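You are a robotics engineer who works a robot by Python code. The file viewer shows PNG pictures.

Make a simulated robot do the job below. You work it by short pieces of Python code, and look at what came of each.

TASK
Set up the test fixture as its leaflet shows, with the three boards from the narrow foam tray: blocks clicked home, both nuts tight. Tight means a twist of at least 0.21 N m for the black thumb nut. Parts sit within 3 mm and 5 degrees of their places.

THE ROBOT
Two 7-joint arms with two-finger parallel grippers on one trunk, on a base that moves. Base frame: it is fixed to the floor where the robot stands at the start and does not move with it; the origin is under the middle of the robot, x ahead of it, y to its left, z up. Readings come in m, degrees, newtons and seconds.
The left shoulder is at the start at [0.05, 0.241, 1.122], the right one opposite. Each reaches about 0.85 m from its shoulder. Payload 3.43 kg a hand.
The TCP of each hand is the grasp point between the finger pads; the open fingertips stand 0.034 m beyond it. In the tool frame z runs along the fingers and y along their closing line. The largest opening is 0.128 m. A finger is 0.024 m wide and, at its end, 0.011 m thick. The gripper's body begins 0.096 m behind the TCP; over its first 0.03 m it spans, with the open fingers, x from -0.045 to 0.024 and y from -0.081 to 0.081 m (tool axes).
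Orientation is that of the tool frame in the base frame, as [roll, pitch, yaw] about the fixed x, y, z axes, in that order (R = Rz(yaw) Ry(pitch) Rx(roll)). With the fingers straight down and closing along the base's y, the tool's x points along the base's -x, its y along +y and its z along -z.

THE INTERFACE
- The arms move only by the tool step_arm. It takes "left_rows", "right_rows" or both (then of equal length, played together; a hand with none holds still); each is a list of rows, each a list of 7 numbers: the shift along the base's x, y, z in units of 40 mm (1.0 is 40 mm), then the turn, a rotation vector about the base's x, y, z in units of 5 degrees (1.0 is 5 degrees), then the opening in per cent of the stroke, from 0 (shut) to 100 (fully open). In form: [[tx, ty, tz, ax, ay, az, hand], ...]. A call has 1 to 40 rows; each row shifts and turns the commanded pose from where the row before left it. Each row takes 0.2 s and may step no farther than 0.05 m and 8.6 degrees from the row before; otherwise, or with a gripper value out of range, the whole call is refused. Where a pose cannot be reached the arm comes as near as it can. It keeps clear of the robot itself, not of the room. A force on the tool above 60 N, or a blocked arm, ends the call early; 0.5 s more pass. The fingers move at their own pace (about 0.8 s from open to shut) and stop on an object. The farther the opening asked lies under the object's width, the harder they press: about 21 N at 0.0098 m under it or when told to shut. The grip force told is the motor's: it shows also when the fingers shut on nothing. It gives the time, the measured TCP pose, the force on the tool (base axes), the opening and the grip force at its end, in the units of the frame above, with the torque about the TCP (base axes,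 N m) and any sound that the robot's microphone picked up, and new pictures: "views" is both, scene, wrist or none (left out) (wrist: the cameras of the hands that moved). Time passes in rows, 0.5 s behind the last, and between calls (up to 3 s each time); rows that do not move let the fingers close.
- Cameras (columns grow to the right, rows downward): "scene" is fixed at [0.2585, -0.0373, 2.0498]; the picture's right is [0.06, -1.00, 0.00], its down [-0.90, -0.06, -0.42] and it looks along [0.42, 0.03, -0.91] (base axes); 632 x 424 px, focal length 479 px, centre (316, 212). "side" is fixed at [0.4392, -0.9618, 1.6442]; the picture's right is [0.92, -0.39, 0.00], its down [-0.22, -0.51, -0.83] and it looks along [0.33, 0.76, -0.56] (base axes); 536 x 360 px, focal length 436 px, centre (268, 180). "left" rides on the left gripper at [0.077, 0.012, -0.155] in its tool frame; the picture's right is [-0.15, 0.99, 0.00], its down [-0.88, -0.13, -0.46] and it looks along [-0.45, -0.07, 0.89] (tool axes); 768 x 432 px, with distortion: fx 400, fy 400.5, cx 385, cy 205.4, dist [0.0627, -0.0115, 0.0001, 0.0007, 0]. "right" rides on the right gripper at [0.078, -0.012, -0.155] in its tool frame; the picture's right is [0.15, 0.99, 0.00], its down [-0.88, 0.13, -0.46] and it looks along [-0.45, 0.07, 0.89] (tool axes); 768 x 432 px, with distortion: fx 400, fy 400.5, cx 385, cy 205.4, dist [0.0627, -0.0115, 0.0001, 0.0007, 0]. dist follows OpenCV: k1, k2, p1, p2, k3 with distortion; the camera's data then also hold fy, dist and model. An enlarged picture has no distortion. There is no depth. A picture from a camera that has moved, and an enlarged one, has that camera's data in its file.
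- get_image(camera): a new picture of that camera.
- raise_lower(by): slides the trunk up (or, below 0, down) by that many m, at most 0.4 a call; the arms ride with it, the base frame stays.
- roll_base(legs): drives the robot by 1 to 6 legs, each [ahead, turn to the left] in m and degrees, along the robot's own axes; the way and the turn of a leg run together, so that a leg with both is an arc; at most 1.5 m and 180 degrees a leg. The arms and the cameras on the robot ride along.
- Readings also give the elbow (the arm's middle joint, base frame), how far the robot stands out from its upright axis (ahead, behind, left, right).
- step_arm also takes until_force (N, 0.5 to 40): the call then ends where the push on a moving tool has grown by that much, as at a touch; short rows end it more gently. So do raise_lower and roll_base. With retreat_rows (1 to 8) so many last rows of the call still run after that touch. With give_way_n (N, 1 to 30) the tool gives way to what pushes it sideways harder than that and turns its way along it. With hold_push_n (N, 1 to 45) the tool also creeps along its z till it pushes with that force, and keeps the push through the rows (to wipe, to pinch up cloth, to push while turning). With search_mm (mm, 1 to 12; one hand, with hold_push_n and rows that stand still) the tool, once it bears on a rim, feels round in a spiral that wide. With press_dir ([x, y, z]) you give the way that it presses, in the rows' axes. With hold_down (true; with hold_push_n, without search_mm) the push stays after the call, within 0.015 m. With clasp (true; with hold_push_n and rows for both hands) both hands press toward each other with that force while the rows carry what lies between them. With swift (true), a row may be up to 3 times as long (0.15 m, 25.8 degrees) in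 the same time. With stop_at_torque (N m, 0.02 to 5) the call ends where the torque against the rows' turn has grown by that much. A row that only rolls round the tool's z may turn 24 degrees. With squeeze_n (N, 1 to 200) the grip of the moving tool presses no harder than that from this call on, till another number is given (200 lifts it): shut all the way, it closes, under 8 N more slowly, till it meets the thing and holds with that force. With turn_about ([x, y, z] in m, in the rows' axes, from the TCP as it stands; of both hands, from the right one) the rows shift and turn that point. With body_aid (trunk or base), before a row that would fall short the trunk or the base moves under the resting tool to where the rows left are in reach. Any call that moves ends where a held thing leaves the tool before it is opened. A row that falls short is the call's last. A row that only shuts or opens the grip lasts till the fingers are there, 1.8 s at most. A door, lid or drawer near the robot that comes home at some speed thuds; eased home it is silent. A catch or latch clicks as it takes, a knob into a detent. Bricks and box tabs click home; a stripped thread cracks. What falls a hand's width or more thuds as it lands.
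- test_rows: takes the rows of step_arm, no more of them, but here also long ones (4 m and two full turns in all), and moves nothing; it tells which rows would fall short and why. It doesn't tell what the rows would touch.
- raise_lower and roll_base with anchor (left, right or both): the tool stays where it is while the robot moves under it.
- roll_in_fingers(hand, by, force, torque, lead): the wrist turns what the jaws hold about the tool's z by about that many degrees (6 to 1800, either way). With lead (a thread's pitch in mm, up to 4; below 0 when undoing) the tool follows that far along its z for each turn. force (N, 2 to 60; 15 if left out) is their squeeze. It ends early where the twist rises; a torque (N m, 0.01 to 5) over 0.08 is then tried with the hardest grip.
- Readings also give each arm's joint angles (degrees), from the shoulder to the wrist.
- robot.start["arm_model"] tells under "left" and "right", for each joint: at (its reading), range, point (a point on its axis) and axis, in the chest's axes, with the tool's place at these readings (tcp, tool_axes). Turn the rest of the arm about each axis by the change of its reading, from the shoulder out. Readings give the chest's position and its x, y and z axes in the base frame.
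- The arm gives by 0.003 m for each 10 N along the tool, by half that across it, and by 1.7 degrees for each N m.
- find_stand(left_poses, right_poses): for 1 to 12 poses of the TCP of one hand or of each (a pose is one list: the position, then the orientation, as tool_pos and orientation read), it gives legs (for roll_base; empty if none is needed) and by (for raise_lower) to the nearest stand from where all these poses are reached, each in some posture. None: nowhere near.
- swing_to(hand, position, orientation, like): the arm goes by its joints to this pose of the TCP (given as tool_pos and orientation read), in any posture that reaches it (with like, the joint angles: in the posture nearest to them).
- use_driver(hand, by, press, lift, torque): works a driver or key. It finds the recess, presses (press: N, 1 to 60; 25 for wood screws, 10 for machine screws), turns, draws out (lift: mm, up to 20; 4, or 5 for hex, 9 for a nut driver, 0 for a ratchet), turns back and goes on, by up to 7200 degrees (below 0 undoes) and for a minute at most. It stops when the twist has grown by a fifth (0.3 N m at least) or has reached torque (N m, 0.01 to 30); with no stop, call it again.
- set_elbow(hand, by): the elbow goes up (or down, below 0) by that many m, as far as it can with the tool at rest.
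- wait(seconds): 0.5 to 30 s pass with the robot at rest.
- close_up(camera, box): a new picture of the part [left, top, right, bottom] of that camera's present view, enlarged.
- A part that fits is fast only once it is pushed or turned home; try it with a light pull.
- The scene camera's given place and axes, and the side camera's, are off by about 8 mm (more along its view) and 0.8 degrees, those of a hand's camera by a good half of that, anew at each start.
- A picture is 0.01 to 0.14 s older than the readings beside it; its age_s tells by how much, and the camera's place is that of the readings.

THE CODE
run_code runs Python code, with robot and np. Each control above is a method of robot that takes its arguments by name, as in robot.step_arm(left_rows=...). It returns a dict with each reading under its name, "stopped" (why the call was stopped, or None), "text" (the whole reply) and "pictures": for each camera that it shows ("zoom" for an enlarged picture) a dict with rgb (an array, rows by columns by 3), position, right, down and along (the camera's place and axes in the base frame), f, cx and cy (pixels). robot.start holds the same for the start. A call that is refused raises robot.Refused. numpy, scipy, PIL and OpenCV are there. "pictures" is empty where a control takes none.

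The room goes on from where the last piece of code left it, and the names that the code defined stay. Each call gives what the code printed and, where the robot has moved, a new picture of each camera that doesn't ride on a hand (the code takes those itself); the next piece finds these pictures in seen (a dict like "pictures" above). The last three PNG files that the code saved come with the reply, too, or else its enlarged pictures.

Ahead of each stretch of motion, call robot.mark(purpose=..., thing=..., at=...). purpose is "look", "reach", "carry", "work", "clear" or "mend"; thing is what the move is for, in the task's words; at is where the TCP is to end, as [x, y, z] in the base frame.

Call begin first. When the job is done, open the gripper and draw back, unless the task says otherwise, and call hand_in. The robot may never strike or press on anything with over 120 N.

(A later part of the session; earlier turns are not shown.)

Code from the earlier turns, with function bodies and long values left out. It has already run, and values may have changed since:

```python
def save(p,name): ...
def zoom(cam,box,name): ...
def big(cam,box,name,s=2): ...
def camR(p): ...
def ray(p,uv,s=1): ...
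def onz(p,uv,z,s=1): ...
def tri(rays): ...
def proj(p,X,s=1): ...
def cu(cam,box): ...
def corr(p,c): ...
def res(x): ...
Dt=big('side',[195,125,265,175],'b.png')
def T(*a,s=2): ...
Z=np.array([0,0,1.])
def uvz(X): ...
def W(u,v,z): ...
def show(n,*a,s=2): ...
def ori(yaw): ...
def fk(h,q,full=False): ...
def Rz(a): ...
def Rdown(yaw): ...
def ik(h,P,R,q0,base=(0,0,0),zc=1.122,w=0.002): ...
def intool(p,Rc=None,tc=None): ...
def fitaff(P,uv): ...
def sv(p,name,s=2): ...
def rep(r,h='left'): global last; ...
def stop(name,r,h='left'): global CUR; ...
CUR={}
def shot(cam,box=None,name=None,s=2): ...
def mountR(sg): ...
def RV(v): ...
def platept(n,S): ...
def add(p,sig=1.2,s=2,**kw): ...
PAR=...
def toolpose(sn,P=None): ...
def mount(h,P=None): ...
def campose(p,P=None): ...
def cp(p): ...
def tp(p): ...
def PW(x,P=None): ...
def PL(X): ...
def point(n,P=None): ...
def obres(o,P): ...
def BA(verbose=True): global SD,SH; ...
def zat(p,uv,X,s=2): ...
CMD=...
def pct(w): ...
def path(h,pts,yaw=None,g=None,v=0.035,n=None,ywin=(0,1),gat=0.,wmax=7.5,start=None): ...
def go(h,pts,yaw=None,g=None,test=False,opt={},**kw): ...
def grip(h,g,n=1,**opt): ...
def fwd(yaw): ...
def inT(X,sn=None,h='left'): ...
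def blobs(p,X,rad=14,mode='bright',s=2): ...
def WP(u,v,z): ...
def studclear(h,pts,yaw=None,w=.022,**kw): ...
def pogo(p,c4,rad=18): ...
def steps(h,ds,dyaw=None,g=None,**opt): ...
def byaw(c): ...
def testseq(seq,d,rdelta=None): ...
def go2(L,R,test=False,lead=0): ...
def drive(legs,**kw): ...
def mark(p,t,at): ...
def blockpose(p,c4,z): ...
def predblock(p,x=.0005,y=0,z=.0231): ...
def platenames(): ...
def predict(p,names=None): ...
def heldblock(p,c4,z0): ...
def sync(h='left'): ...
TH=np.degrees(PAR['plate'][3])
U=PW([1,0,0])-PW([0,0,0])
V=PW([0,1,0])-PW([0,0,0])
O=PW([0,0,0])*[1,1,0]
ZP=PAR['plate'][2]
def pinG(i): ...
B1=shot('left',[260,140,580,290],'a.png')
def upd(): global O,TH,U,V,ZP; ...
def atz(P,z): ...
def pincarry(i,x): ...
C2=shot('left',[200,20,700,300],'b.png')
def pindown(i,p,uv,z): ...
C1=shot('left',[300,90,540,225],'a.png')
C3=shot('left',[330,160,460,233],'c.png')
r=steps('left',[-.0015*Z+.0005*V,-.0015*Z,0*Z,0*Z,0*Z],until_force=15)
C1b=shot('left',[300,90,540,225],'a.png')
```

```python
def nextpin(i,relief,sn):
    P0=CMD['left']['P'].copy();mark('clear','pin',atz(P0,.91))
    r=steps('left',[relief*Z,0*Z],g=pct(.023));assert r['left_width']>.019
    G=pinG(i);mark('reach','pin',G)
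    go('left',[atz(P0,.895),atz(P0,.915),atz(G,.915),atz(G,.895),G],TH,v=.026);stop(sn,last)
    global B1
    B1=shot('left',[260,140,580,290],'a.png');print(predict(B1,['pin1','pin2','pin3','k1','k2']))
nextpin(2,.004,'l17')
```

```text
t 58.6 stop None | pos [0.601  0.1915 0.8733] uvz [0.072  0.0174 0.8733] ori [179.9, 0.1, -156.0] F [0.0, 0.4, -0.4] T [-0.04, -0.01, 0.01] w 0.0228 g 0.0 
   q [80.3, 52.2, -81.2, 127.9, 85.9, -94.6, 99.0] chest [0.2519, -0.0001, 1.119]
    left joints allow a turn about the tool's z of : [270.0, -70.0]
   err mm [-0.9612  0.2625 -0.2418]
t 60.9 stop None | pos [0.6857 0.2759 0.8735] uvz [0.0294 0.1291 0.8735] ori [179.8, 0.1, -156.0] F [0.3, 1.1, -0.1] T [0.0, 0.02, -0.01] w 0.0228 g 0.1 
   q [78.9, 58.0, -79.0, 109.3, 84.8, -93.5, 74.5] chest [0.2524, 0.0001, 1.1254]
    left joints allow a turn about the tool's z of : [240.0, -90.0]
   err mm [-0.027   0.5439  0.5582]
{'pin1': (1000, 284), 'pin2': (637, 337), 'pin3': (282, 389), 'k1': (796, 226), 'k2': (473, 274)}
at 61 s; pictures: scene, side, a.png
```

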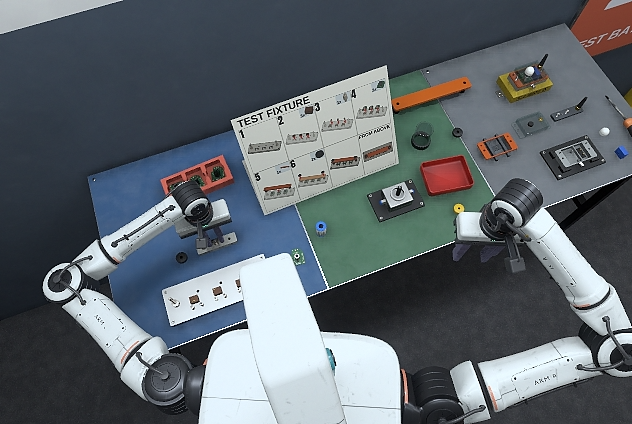

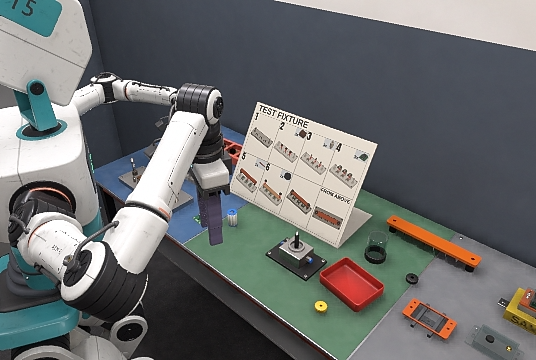

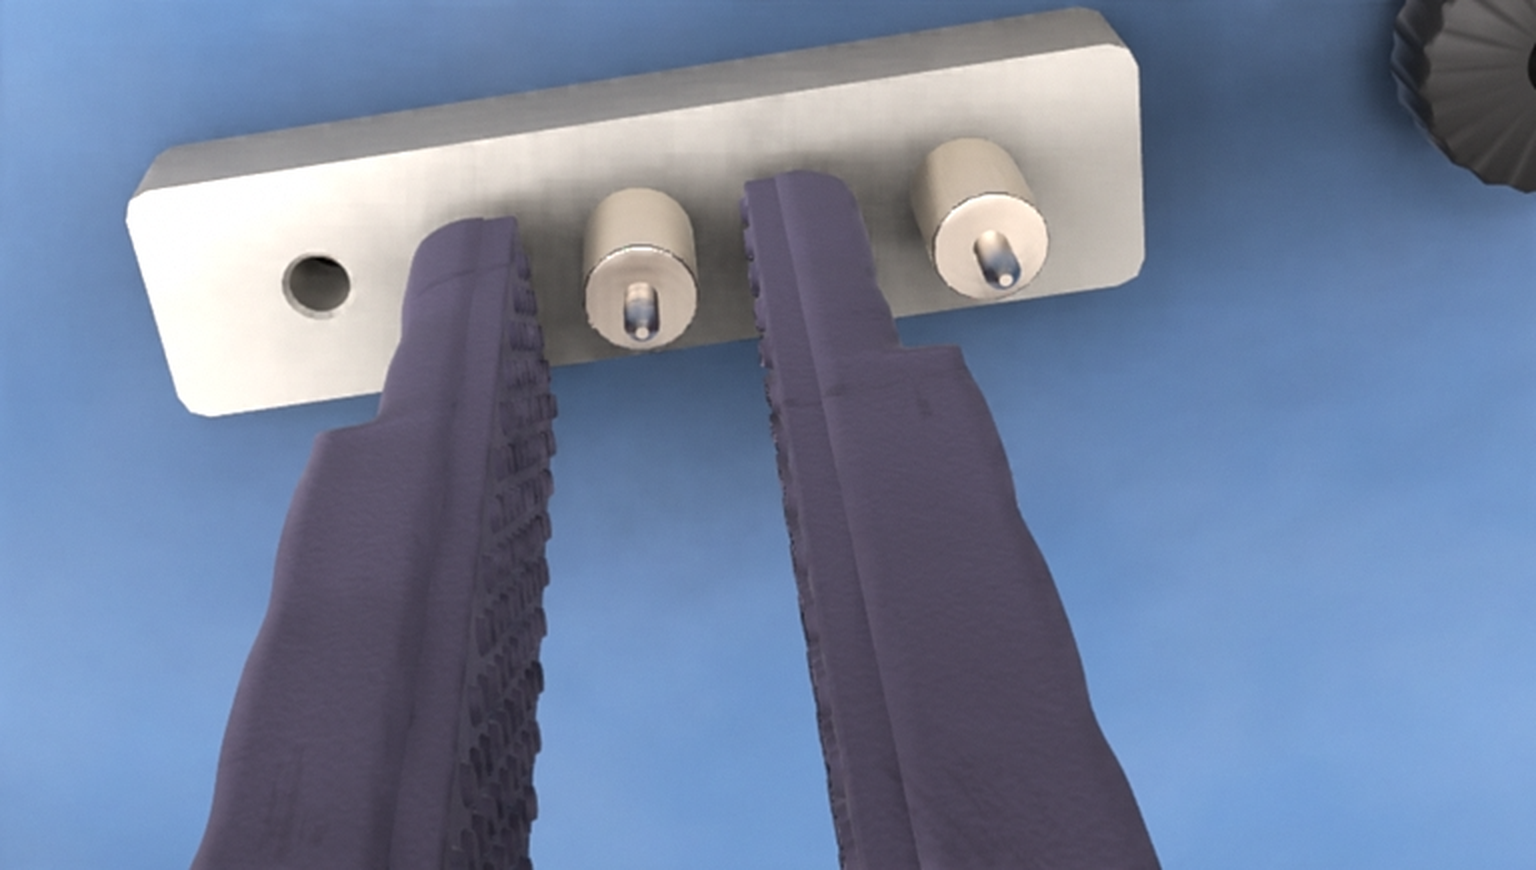

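```python
add(B1,sig=1.5,pin1=(1005,280),pin2=(642,332));BA(False);upd();xp=inT(point('pin2'));print(xp*1e3)
r=grip('left',0);assert .009<r['left_width']<.014
pincarry(2,xp[0]-.0005);stop('l18',last)
C2=shot('left',[130,40,670,300],'b.png');C3=shot('left',[330,150,460,223],'c.png')
print(predict(C2))
```

```text
chi2 279.4 n 476 bad [('left', 'l1', 'pin1', array([-0.4,  3.4])), ('side', None, 'B1', array([-6.8,  1. ]))]
[ 4.39   -0.0489 17.1039]
t 61.7 stop None | pos [0.6857 0.2758 0.8736] uvz [0.0296 0.1291 0.8736] ori [179.9, 0.2, -156.0] F [0.5, 0.0, -0.1] T [-0.03, -0.04, -0.01] w 0.0109 g 21.2 
   q [78.9, 58.0, -79.0, 109.3, 84.8, -93.5, 74.6] chest [0.2523, 0.0001, 1.1254]
    left_mean force : [-0.15, -0.3, -0.01]
    right_mean force : [0.12, -0.06, -0.37]
    left joints allow a turn about the tool's z of : [240.0, -90.0]
t 64.2 stop None | pos [0.5758 0.2463 0.8893] uvz [0.0117 0.0167 0.8893] ori [179.9, 0.2, -156.0] F [-0.3, -0.4, 0.4] T [0.02, -0.01, -0.01] w 0.0109 g 21.1 
   q [79.8, 65.9, -78.2, 134.2, 88.6, -94.8, 91.8] chest [0.2521, 0.0006, 1.1234]
    left joints allow a turn about the tool's z of : [260.0, -80.0]
   err mm [-0.2242 -1.4317 -0.1147]
{'BL': (1498, 451), 'FR': (43, 247), 'BR': (208, 632), 'sR': (67, 601), 'h1': (1078, 377), 'h2': (755, 425), 'h3': (445, 471), 'p1a': (1255, 166), 'p1b': (1100, 191), 'p2a': (861, 229), 'p2b': (713, 253), 'p3a': (485, 289), 'p3b': (344, 312), 'g1a': (1191, 263), 'g1b': (1133, 272), 'g2a': (841, 317), 'g2b': (786, 326), 'g3a': (506, 369), 'g3b': (453, 377)}
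at 64 s; pictures: scene, side, b.png, c.png
```

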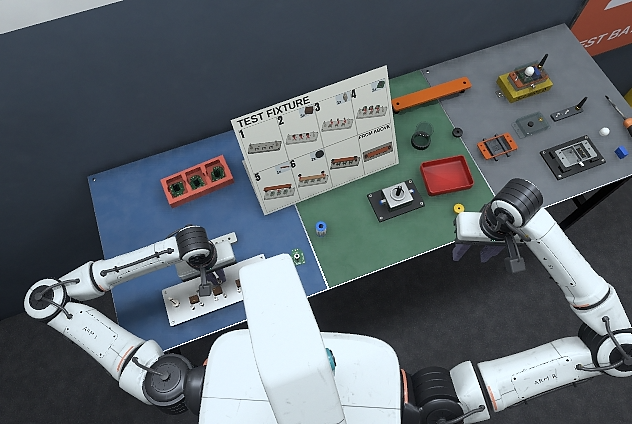

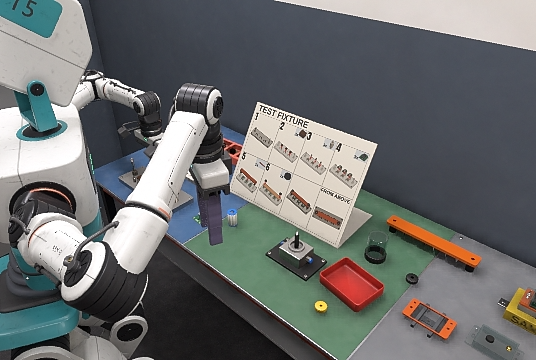

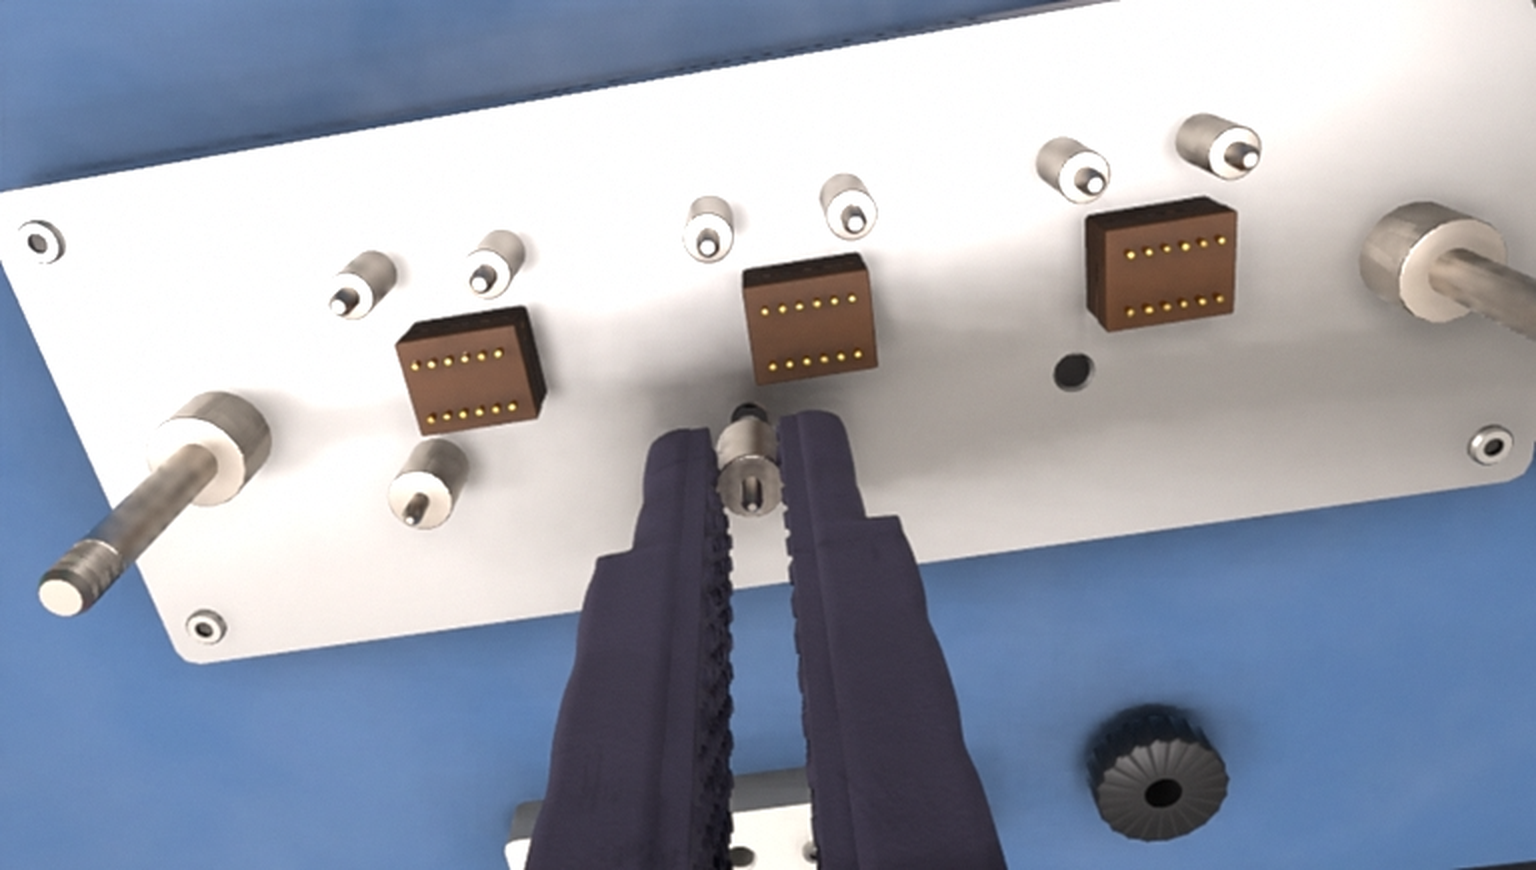

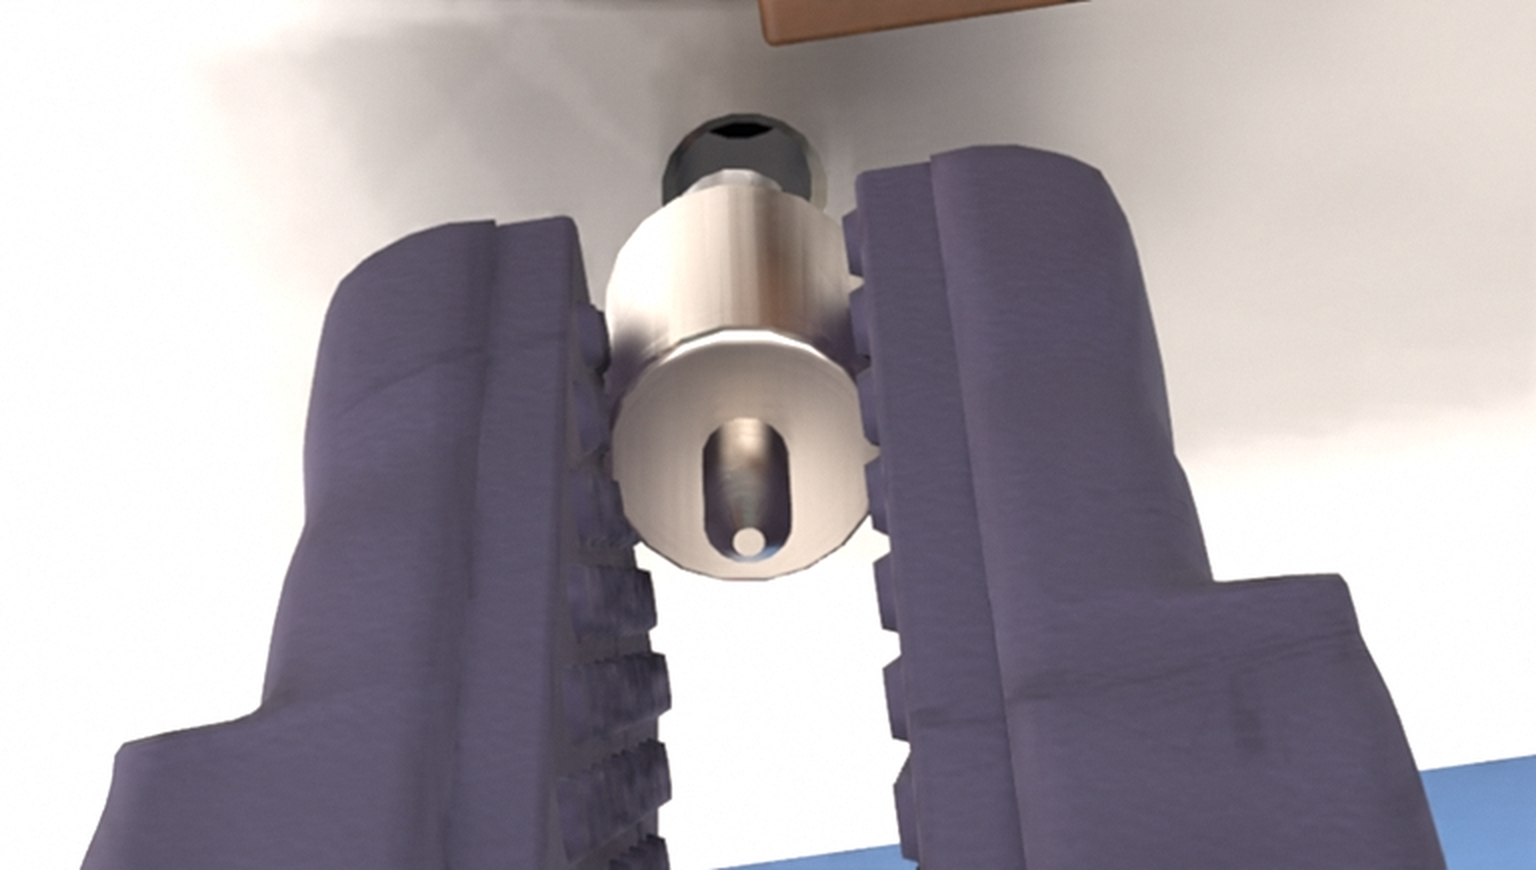

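```python
add(C2,BL=(1493,446),FR=(37,242),BR=(203,629),sR=(61,596),h1=(1074,372),p1a=(1251,159),p1b=(1096,184),p2a=(856,222),p2b=(708,246),p3a=(479,283),p3b=(338,306),n1=(1162,793))
BA(False);upd()
print('pin3 height',(zat(C2,(410,521),point('h3'))-ZP)*1e3)
pindown(2,C3,(749,542),.0168);stop('l19',last)
C1=shot('left',[300,90,540,225],'a.png');print(last['left_tool_pos'][2]-ZP)
```

```text
chi2 292.2 n 500 bad [('left', 'l1', 'pin1', array([-0.4,  3.5])), ('side', None, 'B1', array([-6.7,  1. ]))]
pin3 height 24.08320936050956
in tool [ 3.4859  0.0278 16.8   ] spigot [10.9432 14.402   6.2095] cmd [10.4728 17.5575 53.9992] [11.1274 17.6855 54.0235]
[-0.9434  0.0408 -0.    ]
t 66.3 stop None | pos [0.5751 0.2464 0.8754] uvz [0.0113 0.0162 0.8754] ori [179.9, 0.3, -156.0] F [1.5, 0.8, 4.3] T [0.01, -0.05, -0.01] w 0.0109 g 20.9 
   q [77.8, 66.1, -79.3, 134.5, 85.8, -93.2, 91.7] chest [0.252, 0.0005, 1.1234]
    left_mean force : [1.98, 0.83, 4.85]
    right_mean force : [0.29, -0.1, -0.04]
    left joints allow a turn about the tool's z of : [260.0, -80.0]
   err mm [-0.3642 -0.8268  1.7845]
0.039984534138187366
at 66 s; pictures: scene, side, a.png
```

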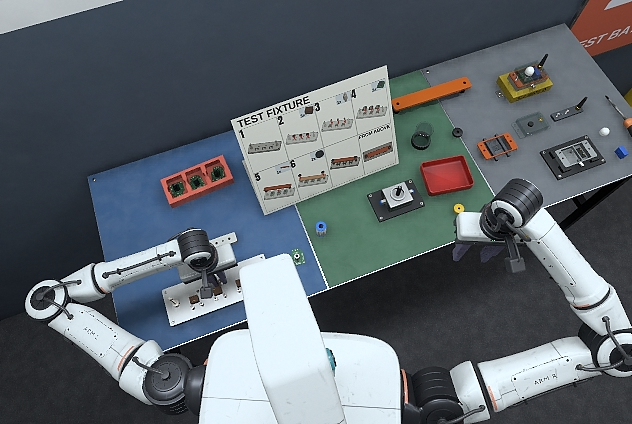

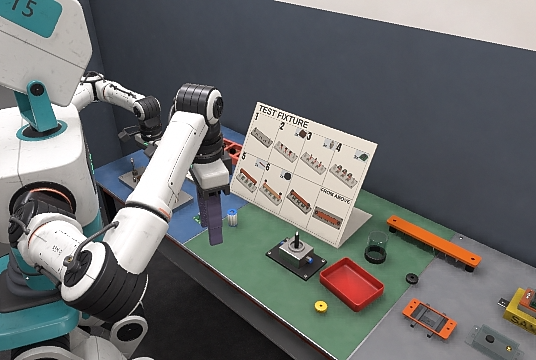

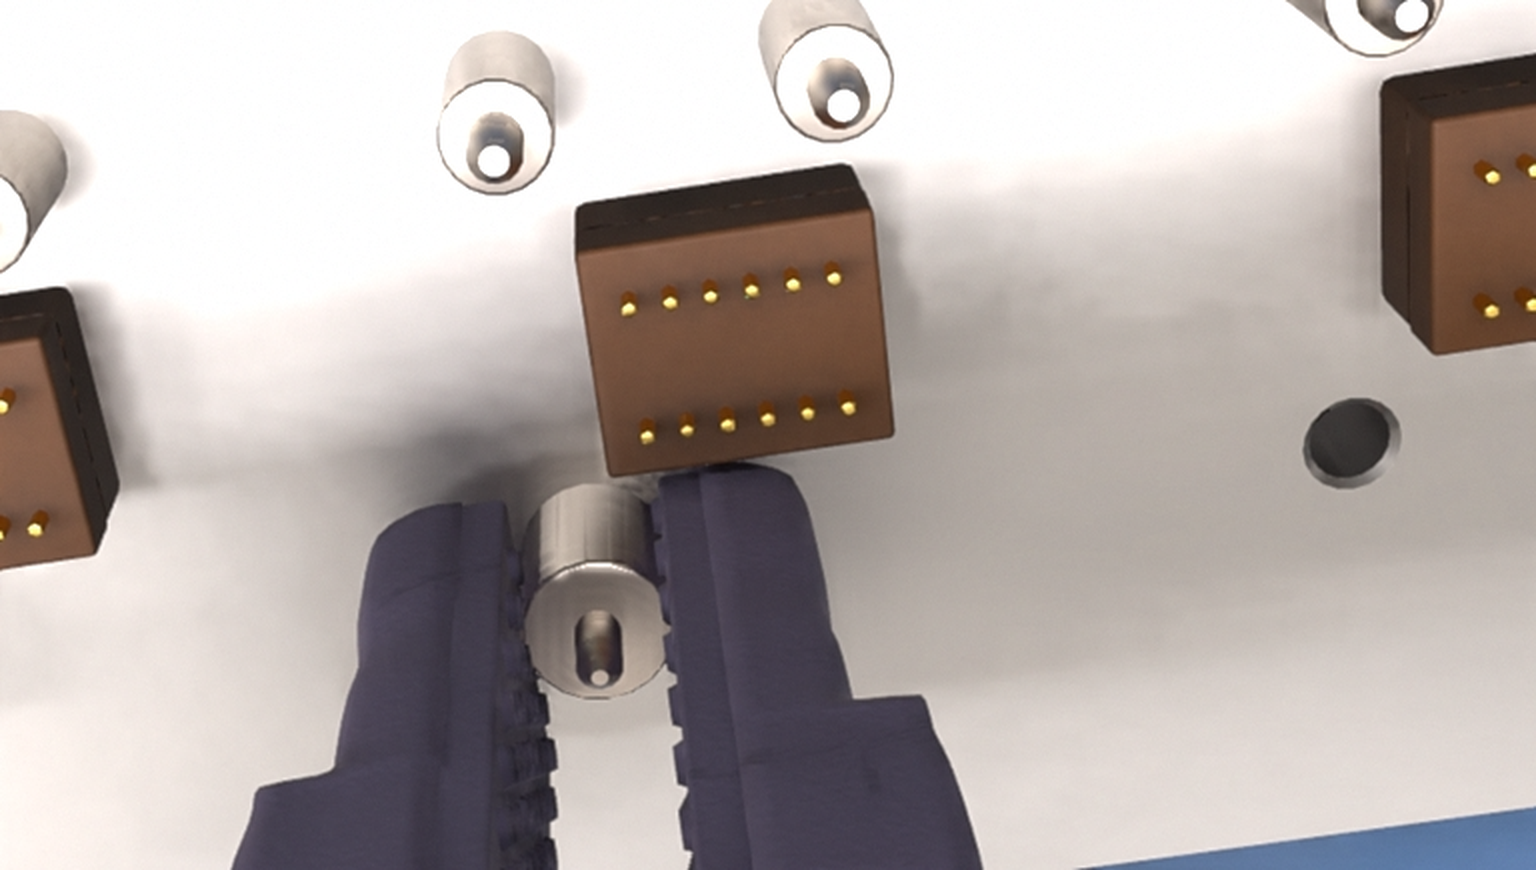

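```python
CMD['left']['P'][1]-=.0004
nextpin(1,.0015,'l20')
```

```text
t 67.4 stop None | pos [0.5751 0.2465 0.8752] uvz [0.0112 0.0162 0.8752] ori [179.7, 0.0, -155.9] F [1.2, 0.3, -1.6] T [-0.01, 0.01, 0.02] w 0.0229 g 0.0 
   q [77.8, 65.9, -79.3, 134.0, 86.3, -93.4, 91.5] chest [0.2521, 0.0006, 1.1233]
    left joints allow a turn about the tool's z of : [260.0, -80.0]
   err mm [-0.3642 -0.3268  0.0845]
t 69.7 stop None | pos [0.6685 0.3083 0.8727] uvz [-0.0072  0.1267  0.8727] ori [179.9, 0.0, -156.2] F [-0.2, -0.4, 0.2] T [-0.01, 0.04, 0.02] w 0.0229 g 0.1 
   q [78.8, 64.5, -79.1, 111.9, 85.7, -92.6, 70.8] chest [0.2503, 0.0007, 1.1233]
    left joints allow a turn about the tool's z of : [240.0, -100.0]
   err mm [-2.4288  0.1225 -0.2155]
{'pin1': (635, 362), 'pin2': (283, 413), 'k1': (469, 298), 'k2': (155, 345)}
at 70 s; pictures: scene, side, a.png
```

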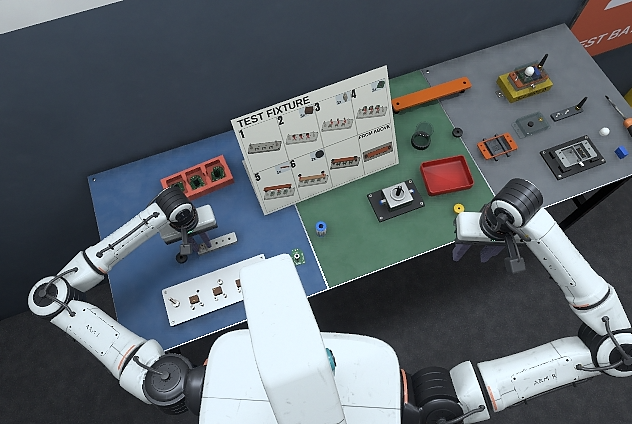

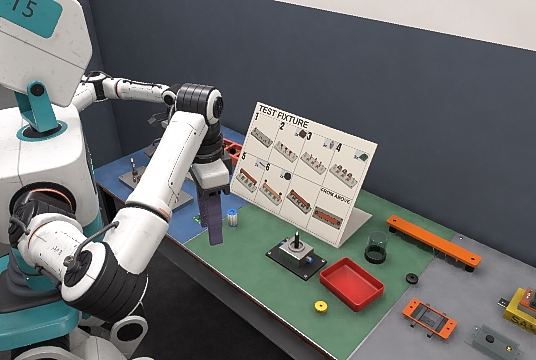

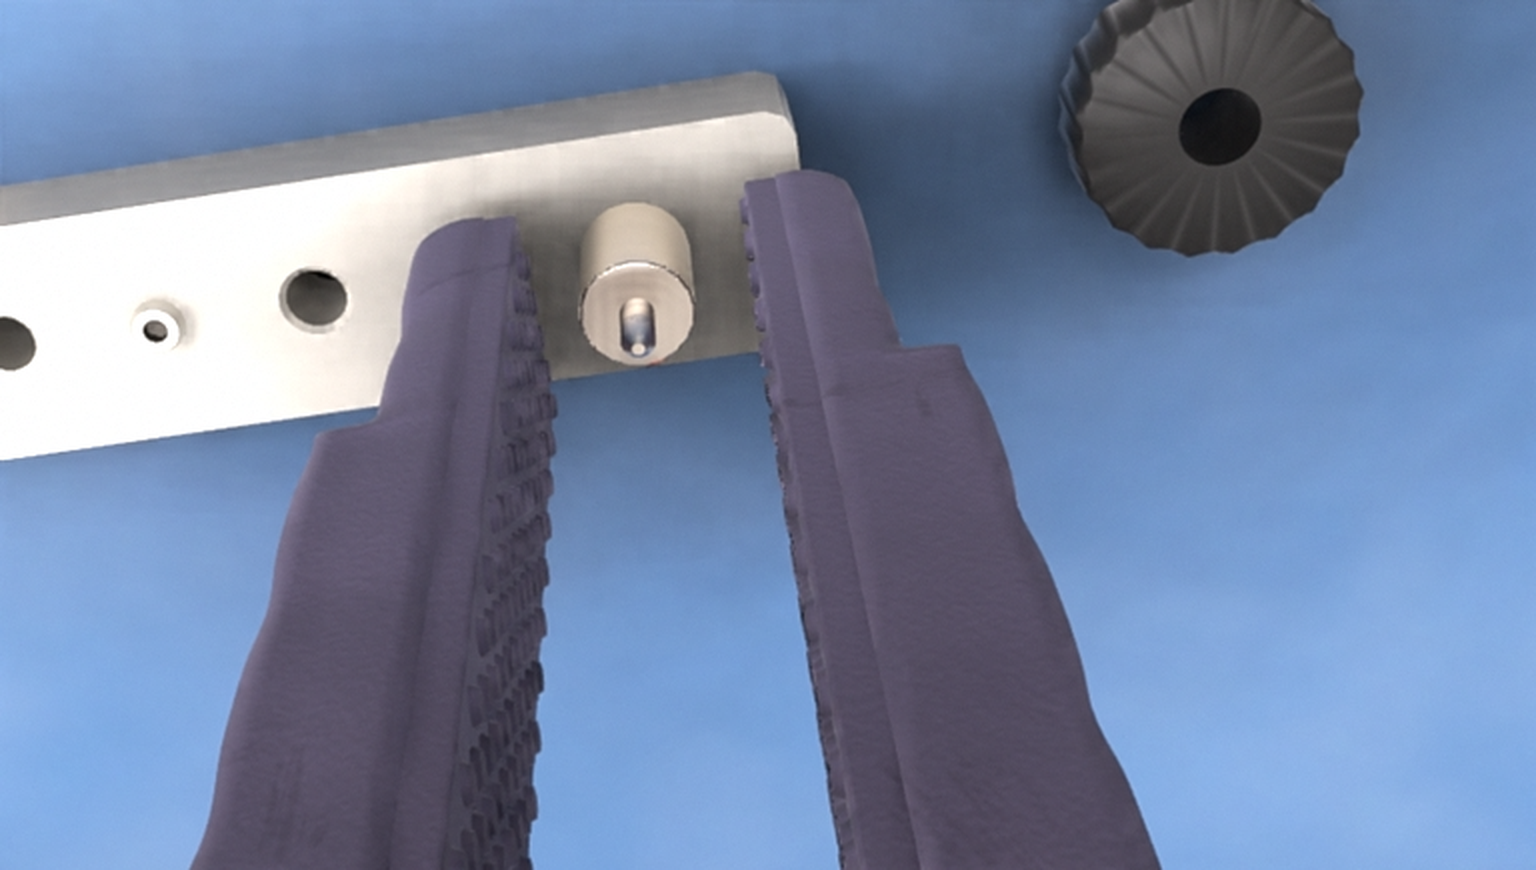

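```python
add(B1,sig=1.5,pin1=(638,349),k2=(154,331),n1=(1220,126));BA(False);upd();xp=inT(point('pin1'));print(xp*1e3)
sync()
def shiftclose(h,d,g=0,dyaw=0.,**opt):
    r=robot.step_arm(**{h+'_rows':[[*map(float,d/.04),0,0,dyaw/5,CMD[h]['g']],[0,0,0,0,0,0,g]]},**opt);CMD[h]['P']=CMD[h]['P']+d;CMD[h]['g']=g;CMD[h]['yaw']+=dyaw;return rep(r,h)
r=shiftclose('left',(.0042-xp[0])*V-xp[1]*U);assert .009<r['left_width']<.014
pincarry(1,.0036);stop('l21',last)
C2=shot('left',[60,40,580,300],'b.png');C3=shot('left',[330,150,460,223],'c.png')
print(predict(C2))
```

```text
chi2 305.5 n 506 bad [('left', 'l1', 'pin1', array([-0.2,  3.6])), ('side', None, 'B1', array([-6.8,  1. ]))]
[ 3.1963 -0.6356 15.7939]
t 70.6 stop None | pos [0.6719 0.3086 0.8731] uvz [-0.006   0.13    0.8731] ori [179.9, 0.1, -156.2] F [-0.3, -0.6, 0.7] T [-0.02, 0.02, -0.01] w 0.0107 g 20.8 
   q [78.8, 64.3, -79.1, 111.6, 85.7, -92.6, 70.6] chest [0.2504, 0.0007, 1.1232]
    left joints allow a turn about the tool's z of : [240.0, -100.0]
t 73.0 stop None | pos [0.5513 0.3047 0.8896] uvz [-0.0516  0.0182  0.8896] ori [179.9, 0.0, -156.2] F [-0.1, -0.7, -0.4] T [0.0, 0.01, -0.03] w 0.0107 g 21.6 
   q [76.8, 80.8, -75.5, 137.8, 89.6, -92.6, 80.7] chest [0.2504, 0.0007, 1.1233]
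    left joints allow a turn about the tool's z of : [250.0, -90.0]
   err mm [0.9397 0.5813 0.1938]
{'FL': (1413, 32), 'BL': (1409, 491), 'BR': (119, 677), 'sL': (1419, 427), 'h1': (973, 418), 'h2': (651, 467), 'h3': (341, 514), 'p1a': (1080, 212), 'p1b': (927, 237), 'p2a': (690, 276), 'p2b': (544, 300), 'p3a': (318, 337), 'p3b': (178, 359), 'g1a': (1061, 305), 'g1b': (1004, 314), 'g2a': (713, 360), 'g2b': (659, 368), 'g3a': (380, 413), 'g3b': (327, 421)}
at 73 s; pictures: scene, side, b.png, c.png
```

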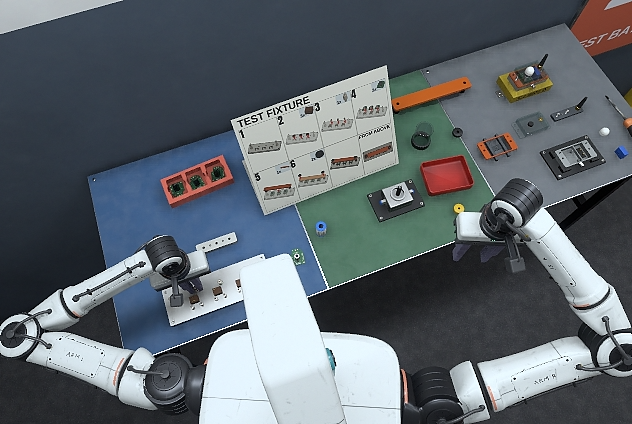

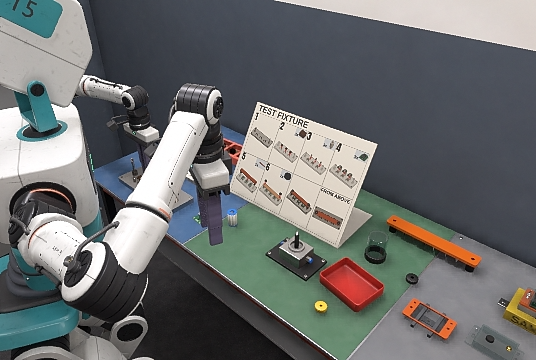

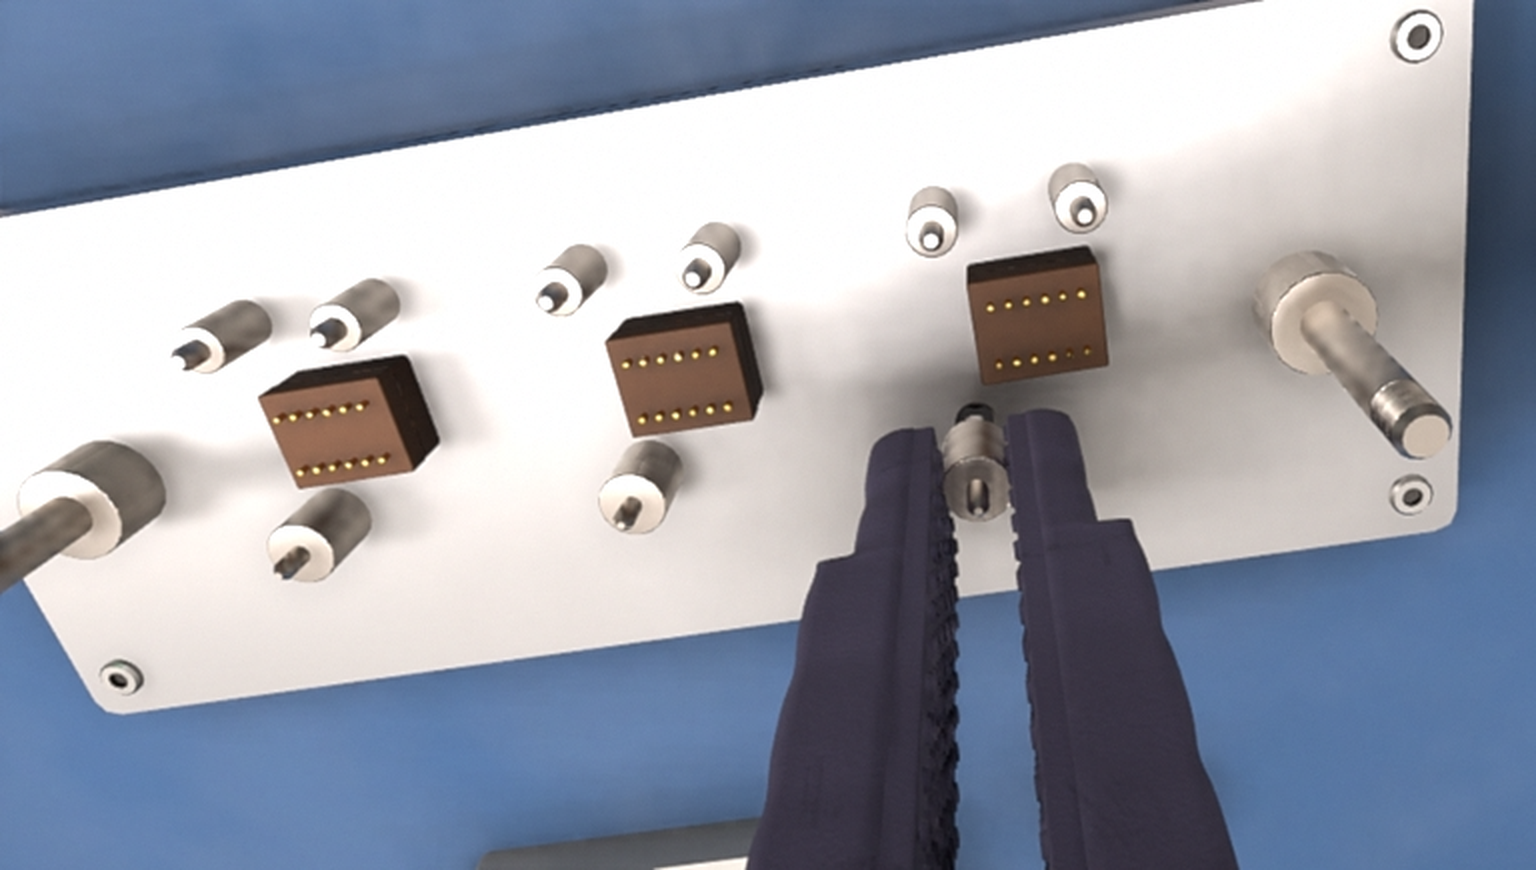

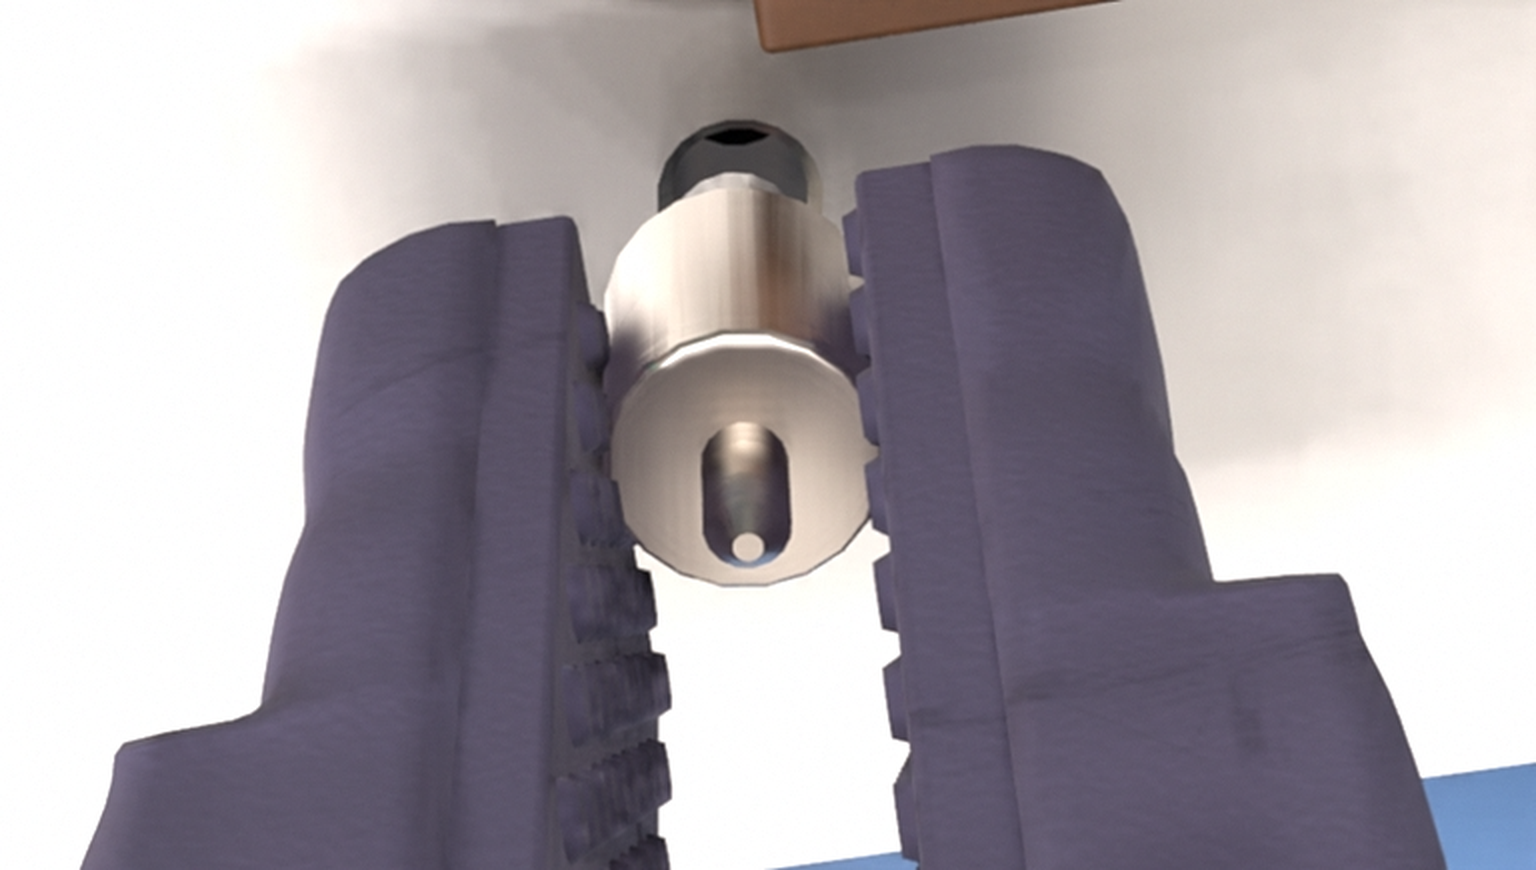

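```python
add(C2,FL=(1418,36),BL=(1413,496),BR=(118,680),sL=(1426,436),p1a=(1085,215),p1b=(931,240),p2a=(693,279),p2b=(546,302),p3a=(318,340),p3b=(178,362))
BA(False);upd()
pindown(1,C3,(748,548),.0158);stop('l22',last)
C1=shot('left',[300,90,540,225],'a.png');print(last['left_tool_pos'][2]-ZP)
St2=shot('scene',[163,155,233,202],'b.png')
```

```text
chi2 320.0 n 526 bad [('left', 'l1', 'pin1', array([-0.3,  3.5])), ('side', None, 'B1', array([-6.7,  1. ]))]
in tool [ 3.6507 -0.0023 15.8   ] spigot [-51.2426  14.1455   6.469 ] cmd [-51.417   17.0769  53.9595] [-51.1551  17.6892  53.2771]
[-0.6435 -0.0542 -0.    ]
t 75.2 stop None | pos [0.5511 0.3047 0.8738] uvz [-0.0516  0.018   0.8738] ori [179.9, 0.1, -156.2] F [-1.0, -0.7, 1.8] T [0.0, 0.03, -0.01] w 0.0107 g 21.0 
   q [74.7, 80.8, -76.8, 137.8, 86.9, -90.6, 80.7] chest [0.2503, 0.0006, 1.1233]
    left_mean force : [-0.21, 0.19, 1.88]
    right_mean force : [-0.17, -0.05, 0.06]
    left joints allow a turn about the tool's z of : [250.0, -90.0]
   err mm [0.7174 0.6254 1.1534]
0.0383533583930008
at 75 s; pictures: scene, side, a.png, b.png
```

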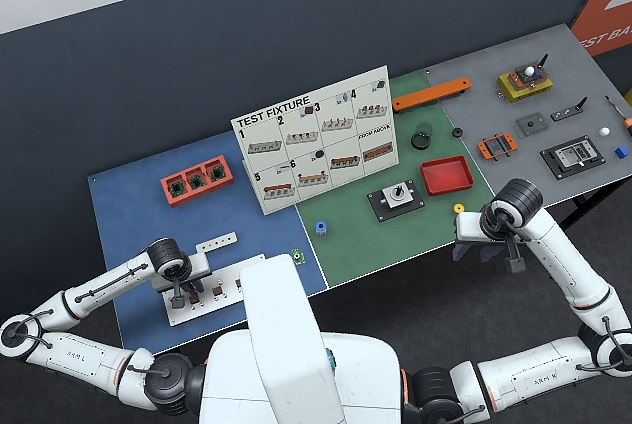

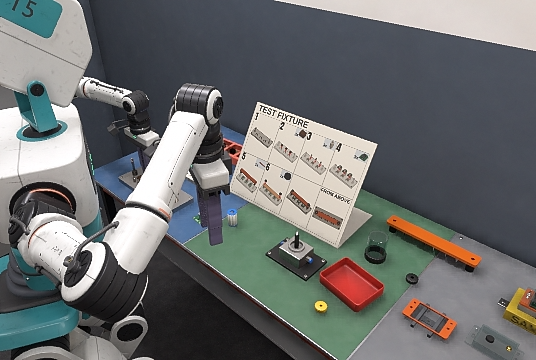

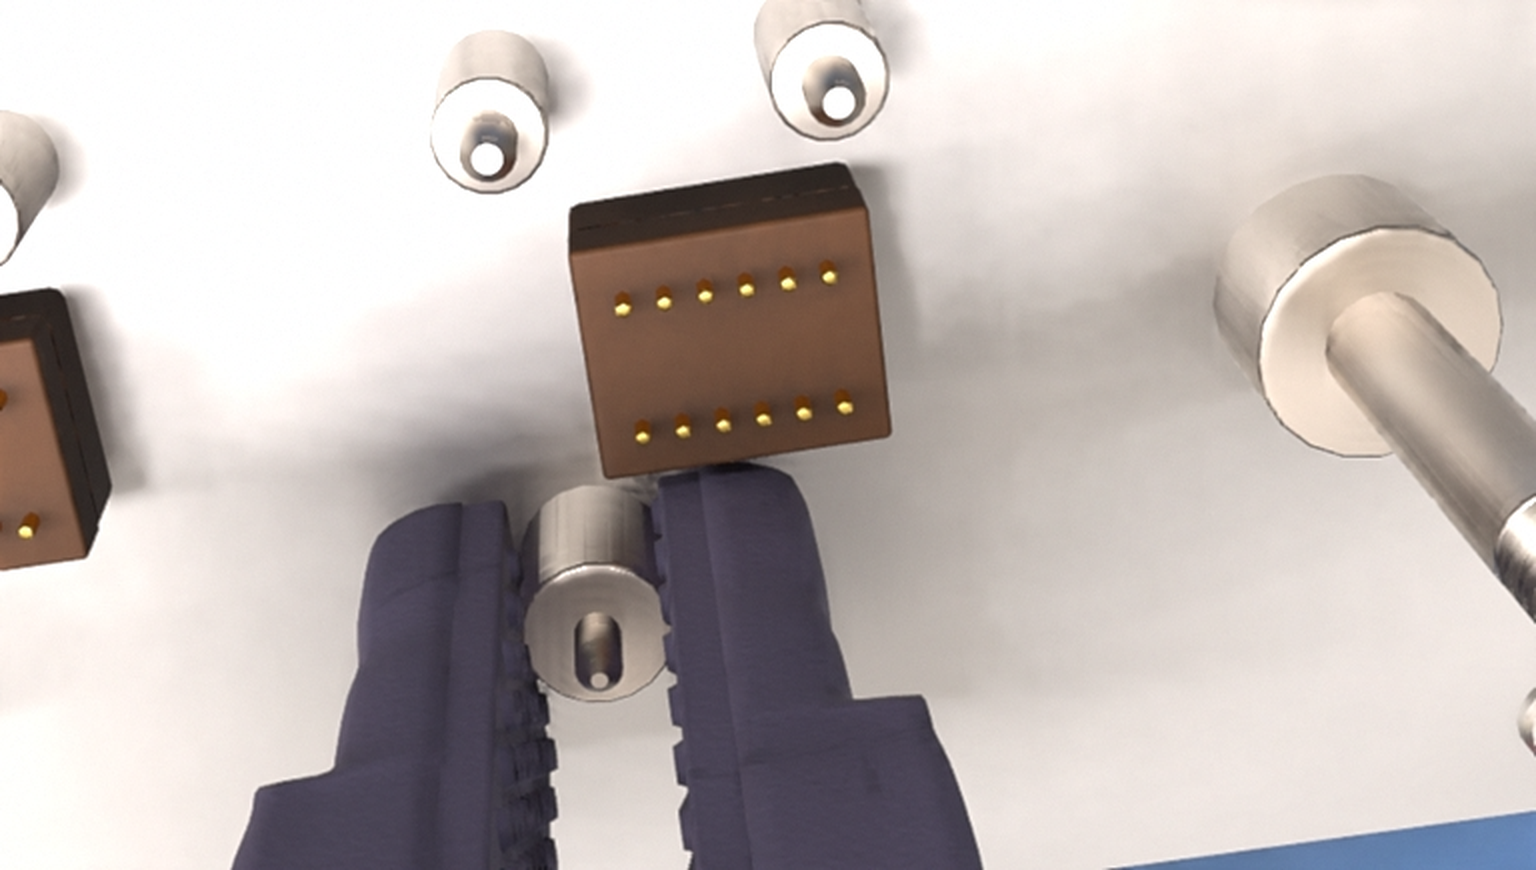

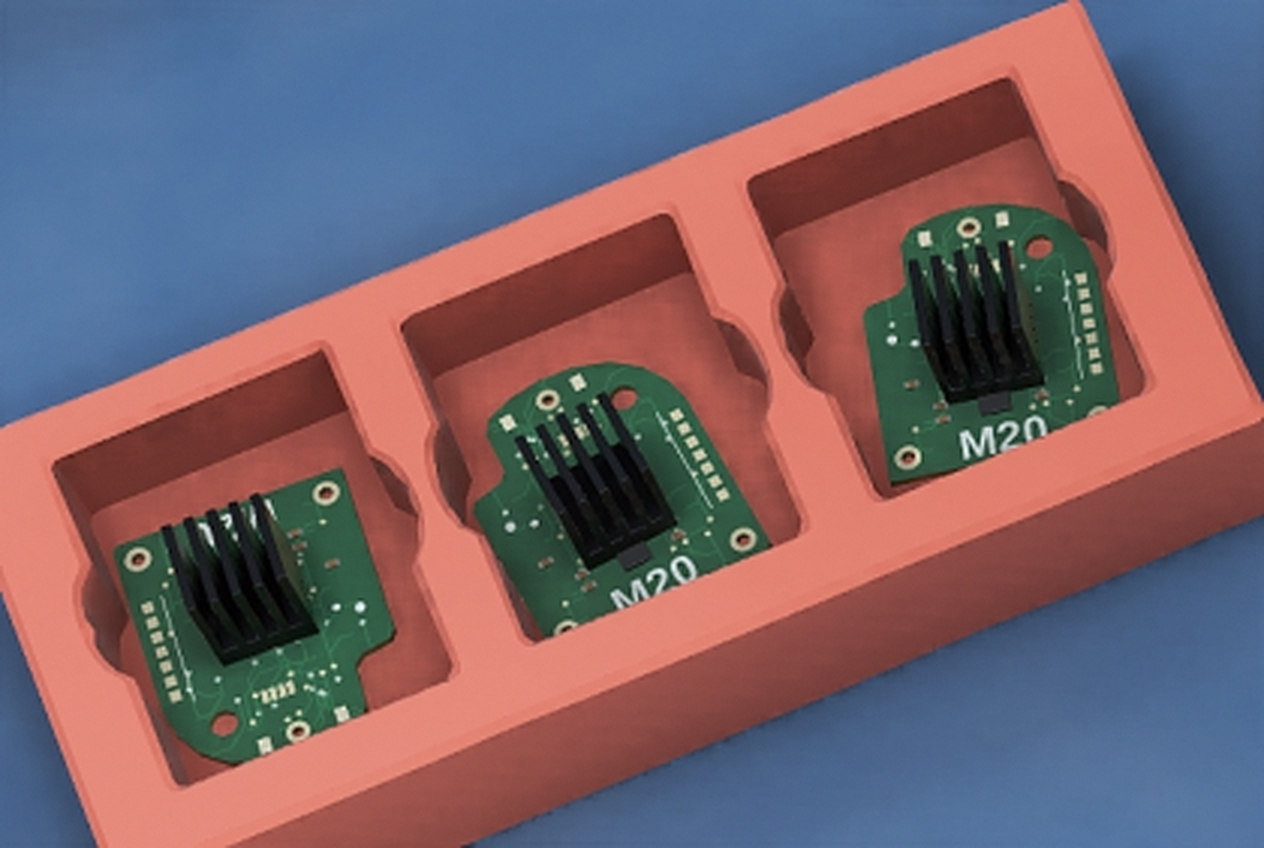

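```python
for n,a,b in[('FLt',(194,611),(388,269)),('FRt',(287,578),(428,287)),('BRt',(261,493),(474,268)),('BLt',(161,526),(433,250)),('FLb',(224,665),(392,340)),('2FLt',(559,515),(529,351)),('2FRt',(647,474),(574,366)),('2BRt',(609,392),(615,345)),('2BLt',(513,438),(569,329)),('2ring',(547,400),(629,378)),('pocket',(52,466),(449,214))]:
    show(n,(St2,a),(Dt,b))
zb=.8315
def bp(uv,z=zb): return PL(onz(cp(St2),uv,z,2))[:2]*1e3
b1=dict(FR=bp((137,559)),FL=bp((327,492)),top=bp((298,732)),big=bp((225,724)),cFR=bp((112,547)),cFL=bp((342,469)),hsBR=bp((224,665)),hsBL=bp((319,630)))
b2=dict(FR=bp((743,539)),top=bp((547,400)),big=bp((623,398)),hsFL=bp((588,569)),hsFR=bp((678,524)))
b3=dict(FL=bp((908,458)),top=bp((969,227)),big=bp((1040,246)),hsFL=bp((946,402)),hsFR=bp((1044,382)),cFL=bp((891,482)))
e=(b1['FR']-b1['FL']);e/=np.linalg.norm(e);Rb=np.array([e,[-e[1],e[0]]]);print(np.degrees(np.arctan2(e[1],e[0])))
BM={k:Rb@(v-b1['big'])+[10.4,13.4] for k,v in b1.items()};print(BM)
def rigid2(A,B):
    A=np.array(A);B=np.array(B);a=A-A.mean(0);b=B-B.mean(0);t=np.arctan2((a[:,0]*b[:,1]-a[:,1]*b[:,0]).sum(),(a*b).sum());R=np.array([[np.cos(t),-np.sin(t)],[np.sin(t),np.cos(t)]]);return np.degrees(t),R,B.mean(0)-R@A.mean(0)
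for b,tops in((b1,[(194,611),(287,578),(261,493),(161,526)]),(b2,[(559,515),(647,474),(609,392),(513,438)]),(b3,[(908,261),(1008,241),(1026,328),(926,348)])):
    ks=[k for k in b if k in BM];t,R,o=rigid2([BM[k] for k in ks],[b[k] for k in ks]);print(t,o,{k:R.T@(b[k]-o) for k in b},[R.T@(bp(uv,.8515)-o) for uv in tops])
```

```text
FLt [0.8299 0.4118 0.8521] [-0.0359  0.3163  0.8521] 0.0005
FRt [0.8362 0.3982 0.8524] [-0.0209  0.3165  0.8524] 0.0005
BRt [0.8511 0.4052 0.8512] [-0.0213  0.3329  0.8512] 0.0003
BLt [0.8449 0.4203 0.8502] [-0.0375  0.3334  0.8502] 0.0002
FLb [0.8304 0.4134 0.8305] [-0.0371  0.3173  0.8305] 0.0
2FLt [0.8496 0.3576 0.8519] [0.0216 0.3122 0.8519] 0.0005
2FRt [0.8571 0.3447 0.8526] [0.0365 0.3138 0.8526] 0.0005
2BRt [0.8714 0.3533 0.8512] [0.0344 0.3303 0.8512] 0.0001
2BLt [0.8637 0.3677 0.8498] [0.0181 0.3291 0.8498] 0.0005
2ring [0.8799 0.3696 0.8308] [0.023  0.3447 0.8308] 0.0002
pocket [0.8556 0.44   0.8485] [-0.0513  0.3512  0.8485] 0.0004
-178.66719149782446
{'FR': array([ 15.6101, -20.1004]), 'FL': array([-15.6371, -20.1004]), 'top': array([ 0.1078, 19.1461]), 'big': array([10.4, 13.4]), 'cFR': array([ 18.7367, -23.6906]), 'cFL': array([-18.9755, -23.1663]), 'hsBR': array([7.7858, 3.3275]), 'hsBL': array([-7.8104,  3.1087])}
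-178.66719149782446 [-29.2844 320.2753] {'FR': array([ 15.6101, -20.1004]), 'FL': array([-15.6371, -20.1004]), 'top': array([ 0.1078, 19.1461]), 'big': array([10.4, 13.4]), 'cFR': array([ 18.7367, -23.6906]), 'cFL': array([-18.9755, -23.1663]), 'hsBR': array([7.7858, 3.3275]), 'hsBL': array([-7.8104,  3.1087])} [array([6.9923, 3.9999]), array([-8.0057,  3.9841]), array([ -8.2395, -11.9797]), array([  7.842 , -12.3582])]
10.991013183835742 [ 26.6172 325.2308] {'FR': array([ 15.5771, -19.8384]), 'top': array([ 0.0202, 19.2201]), 'big': array([10.5206, 13.064 ]), 'hsFL': array([ -7.7048, -11.5257]), 'hsFR': array([  7.9825, -11.9386])} [array([ -7.6655, -12.1488]), array([  7.2316, -12.9992]), array([8.5606, 3.2423]), array([-7.859 ,  3.9353])]
-7.583236375352612 [ 92.3631 330.8193] {'FL': array([-15.6987, -19.8575]), 'top': array([-0.0472, 19.3777]), 'big': array([10.6009, 13.2424]), 'hsFL': array([ -8.3182, -11.3007]), 'hsFR': array([  7.5066, -11.3979]), 'cFL': array([-18.9599, -23.4832])} [array([-8.0505,  3.7698]), array([7.9388, 3.6227]), array([  8.3853, -12.5075]), array([ -7.5318, -12.3467])]
at 75 s; pictures: none, as the robot has not moved
```

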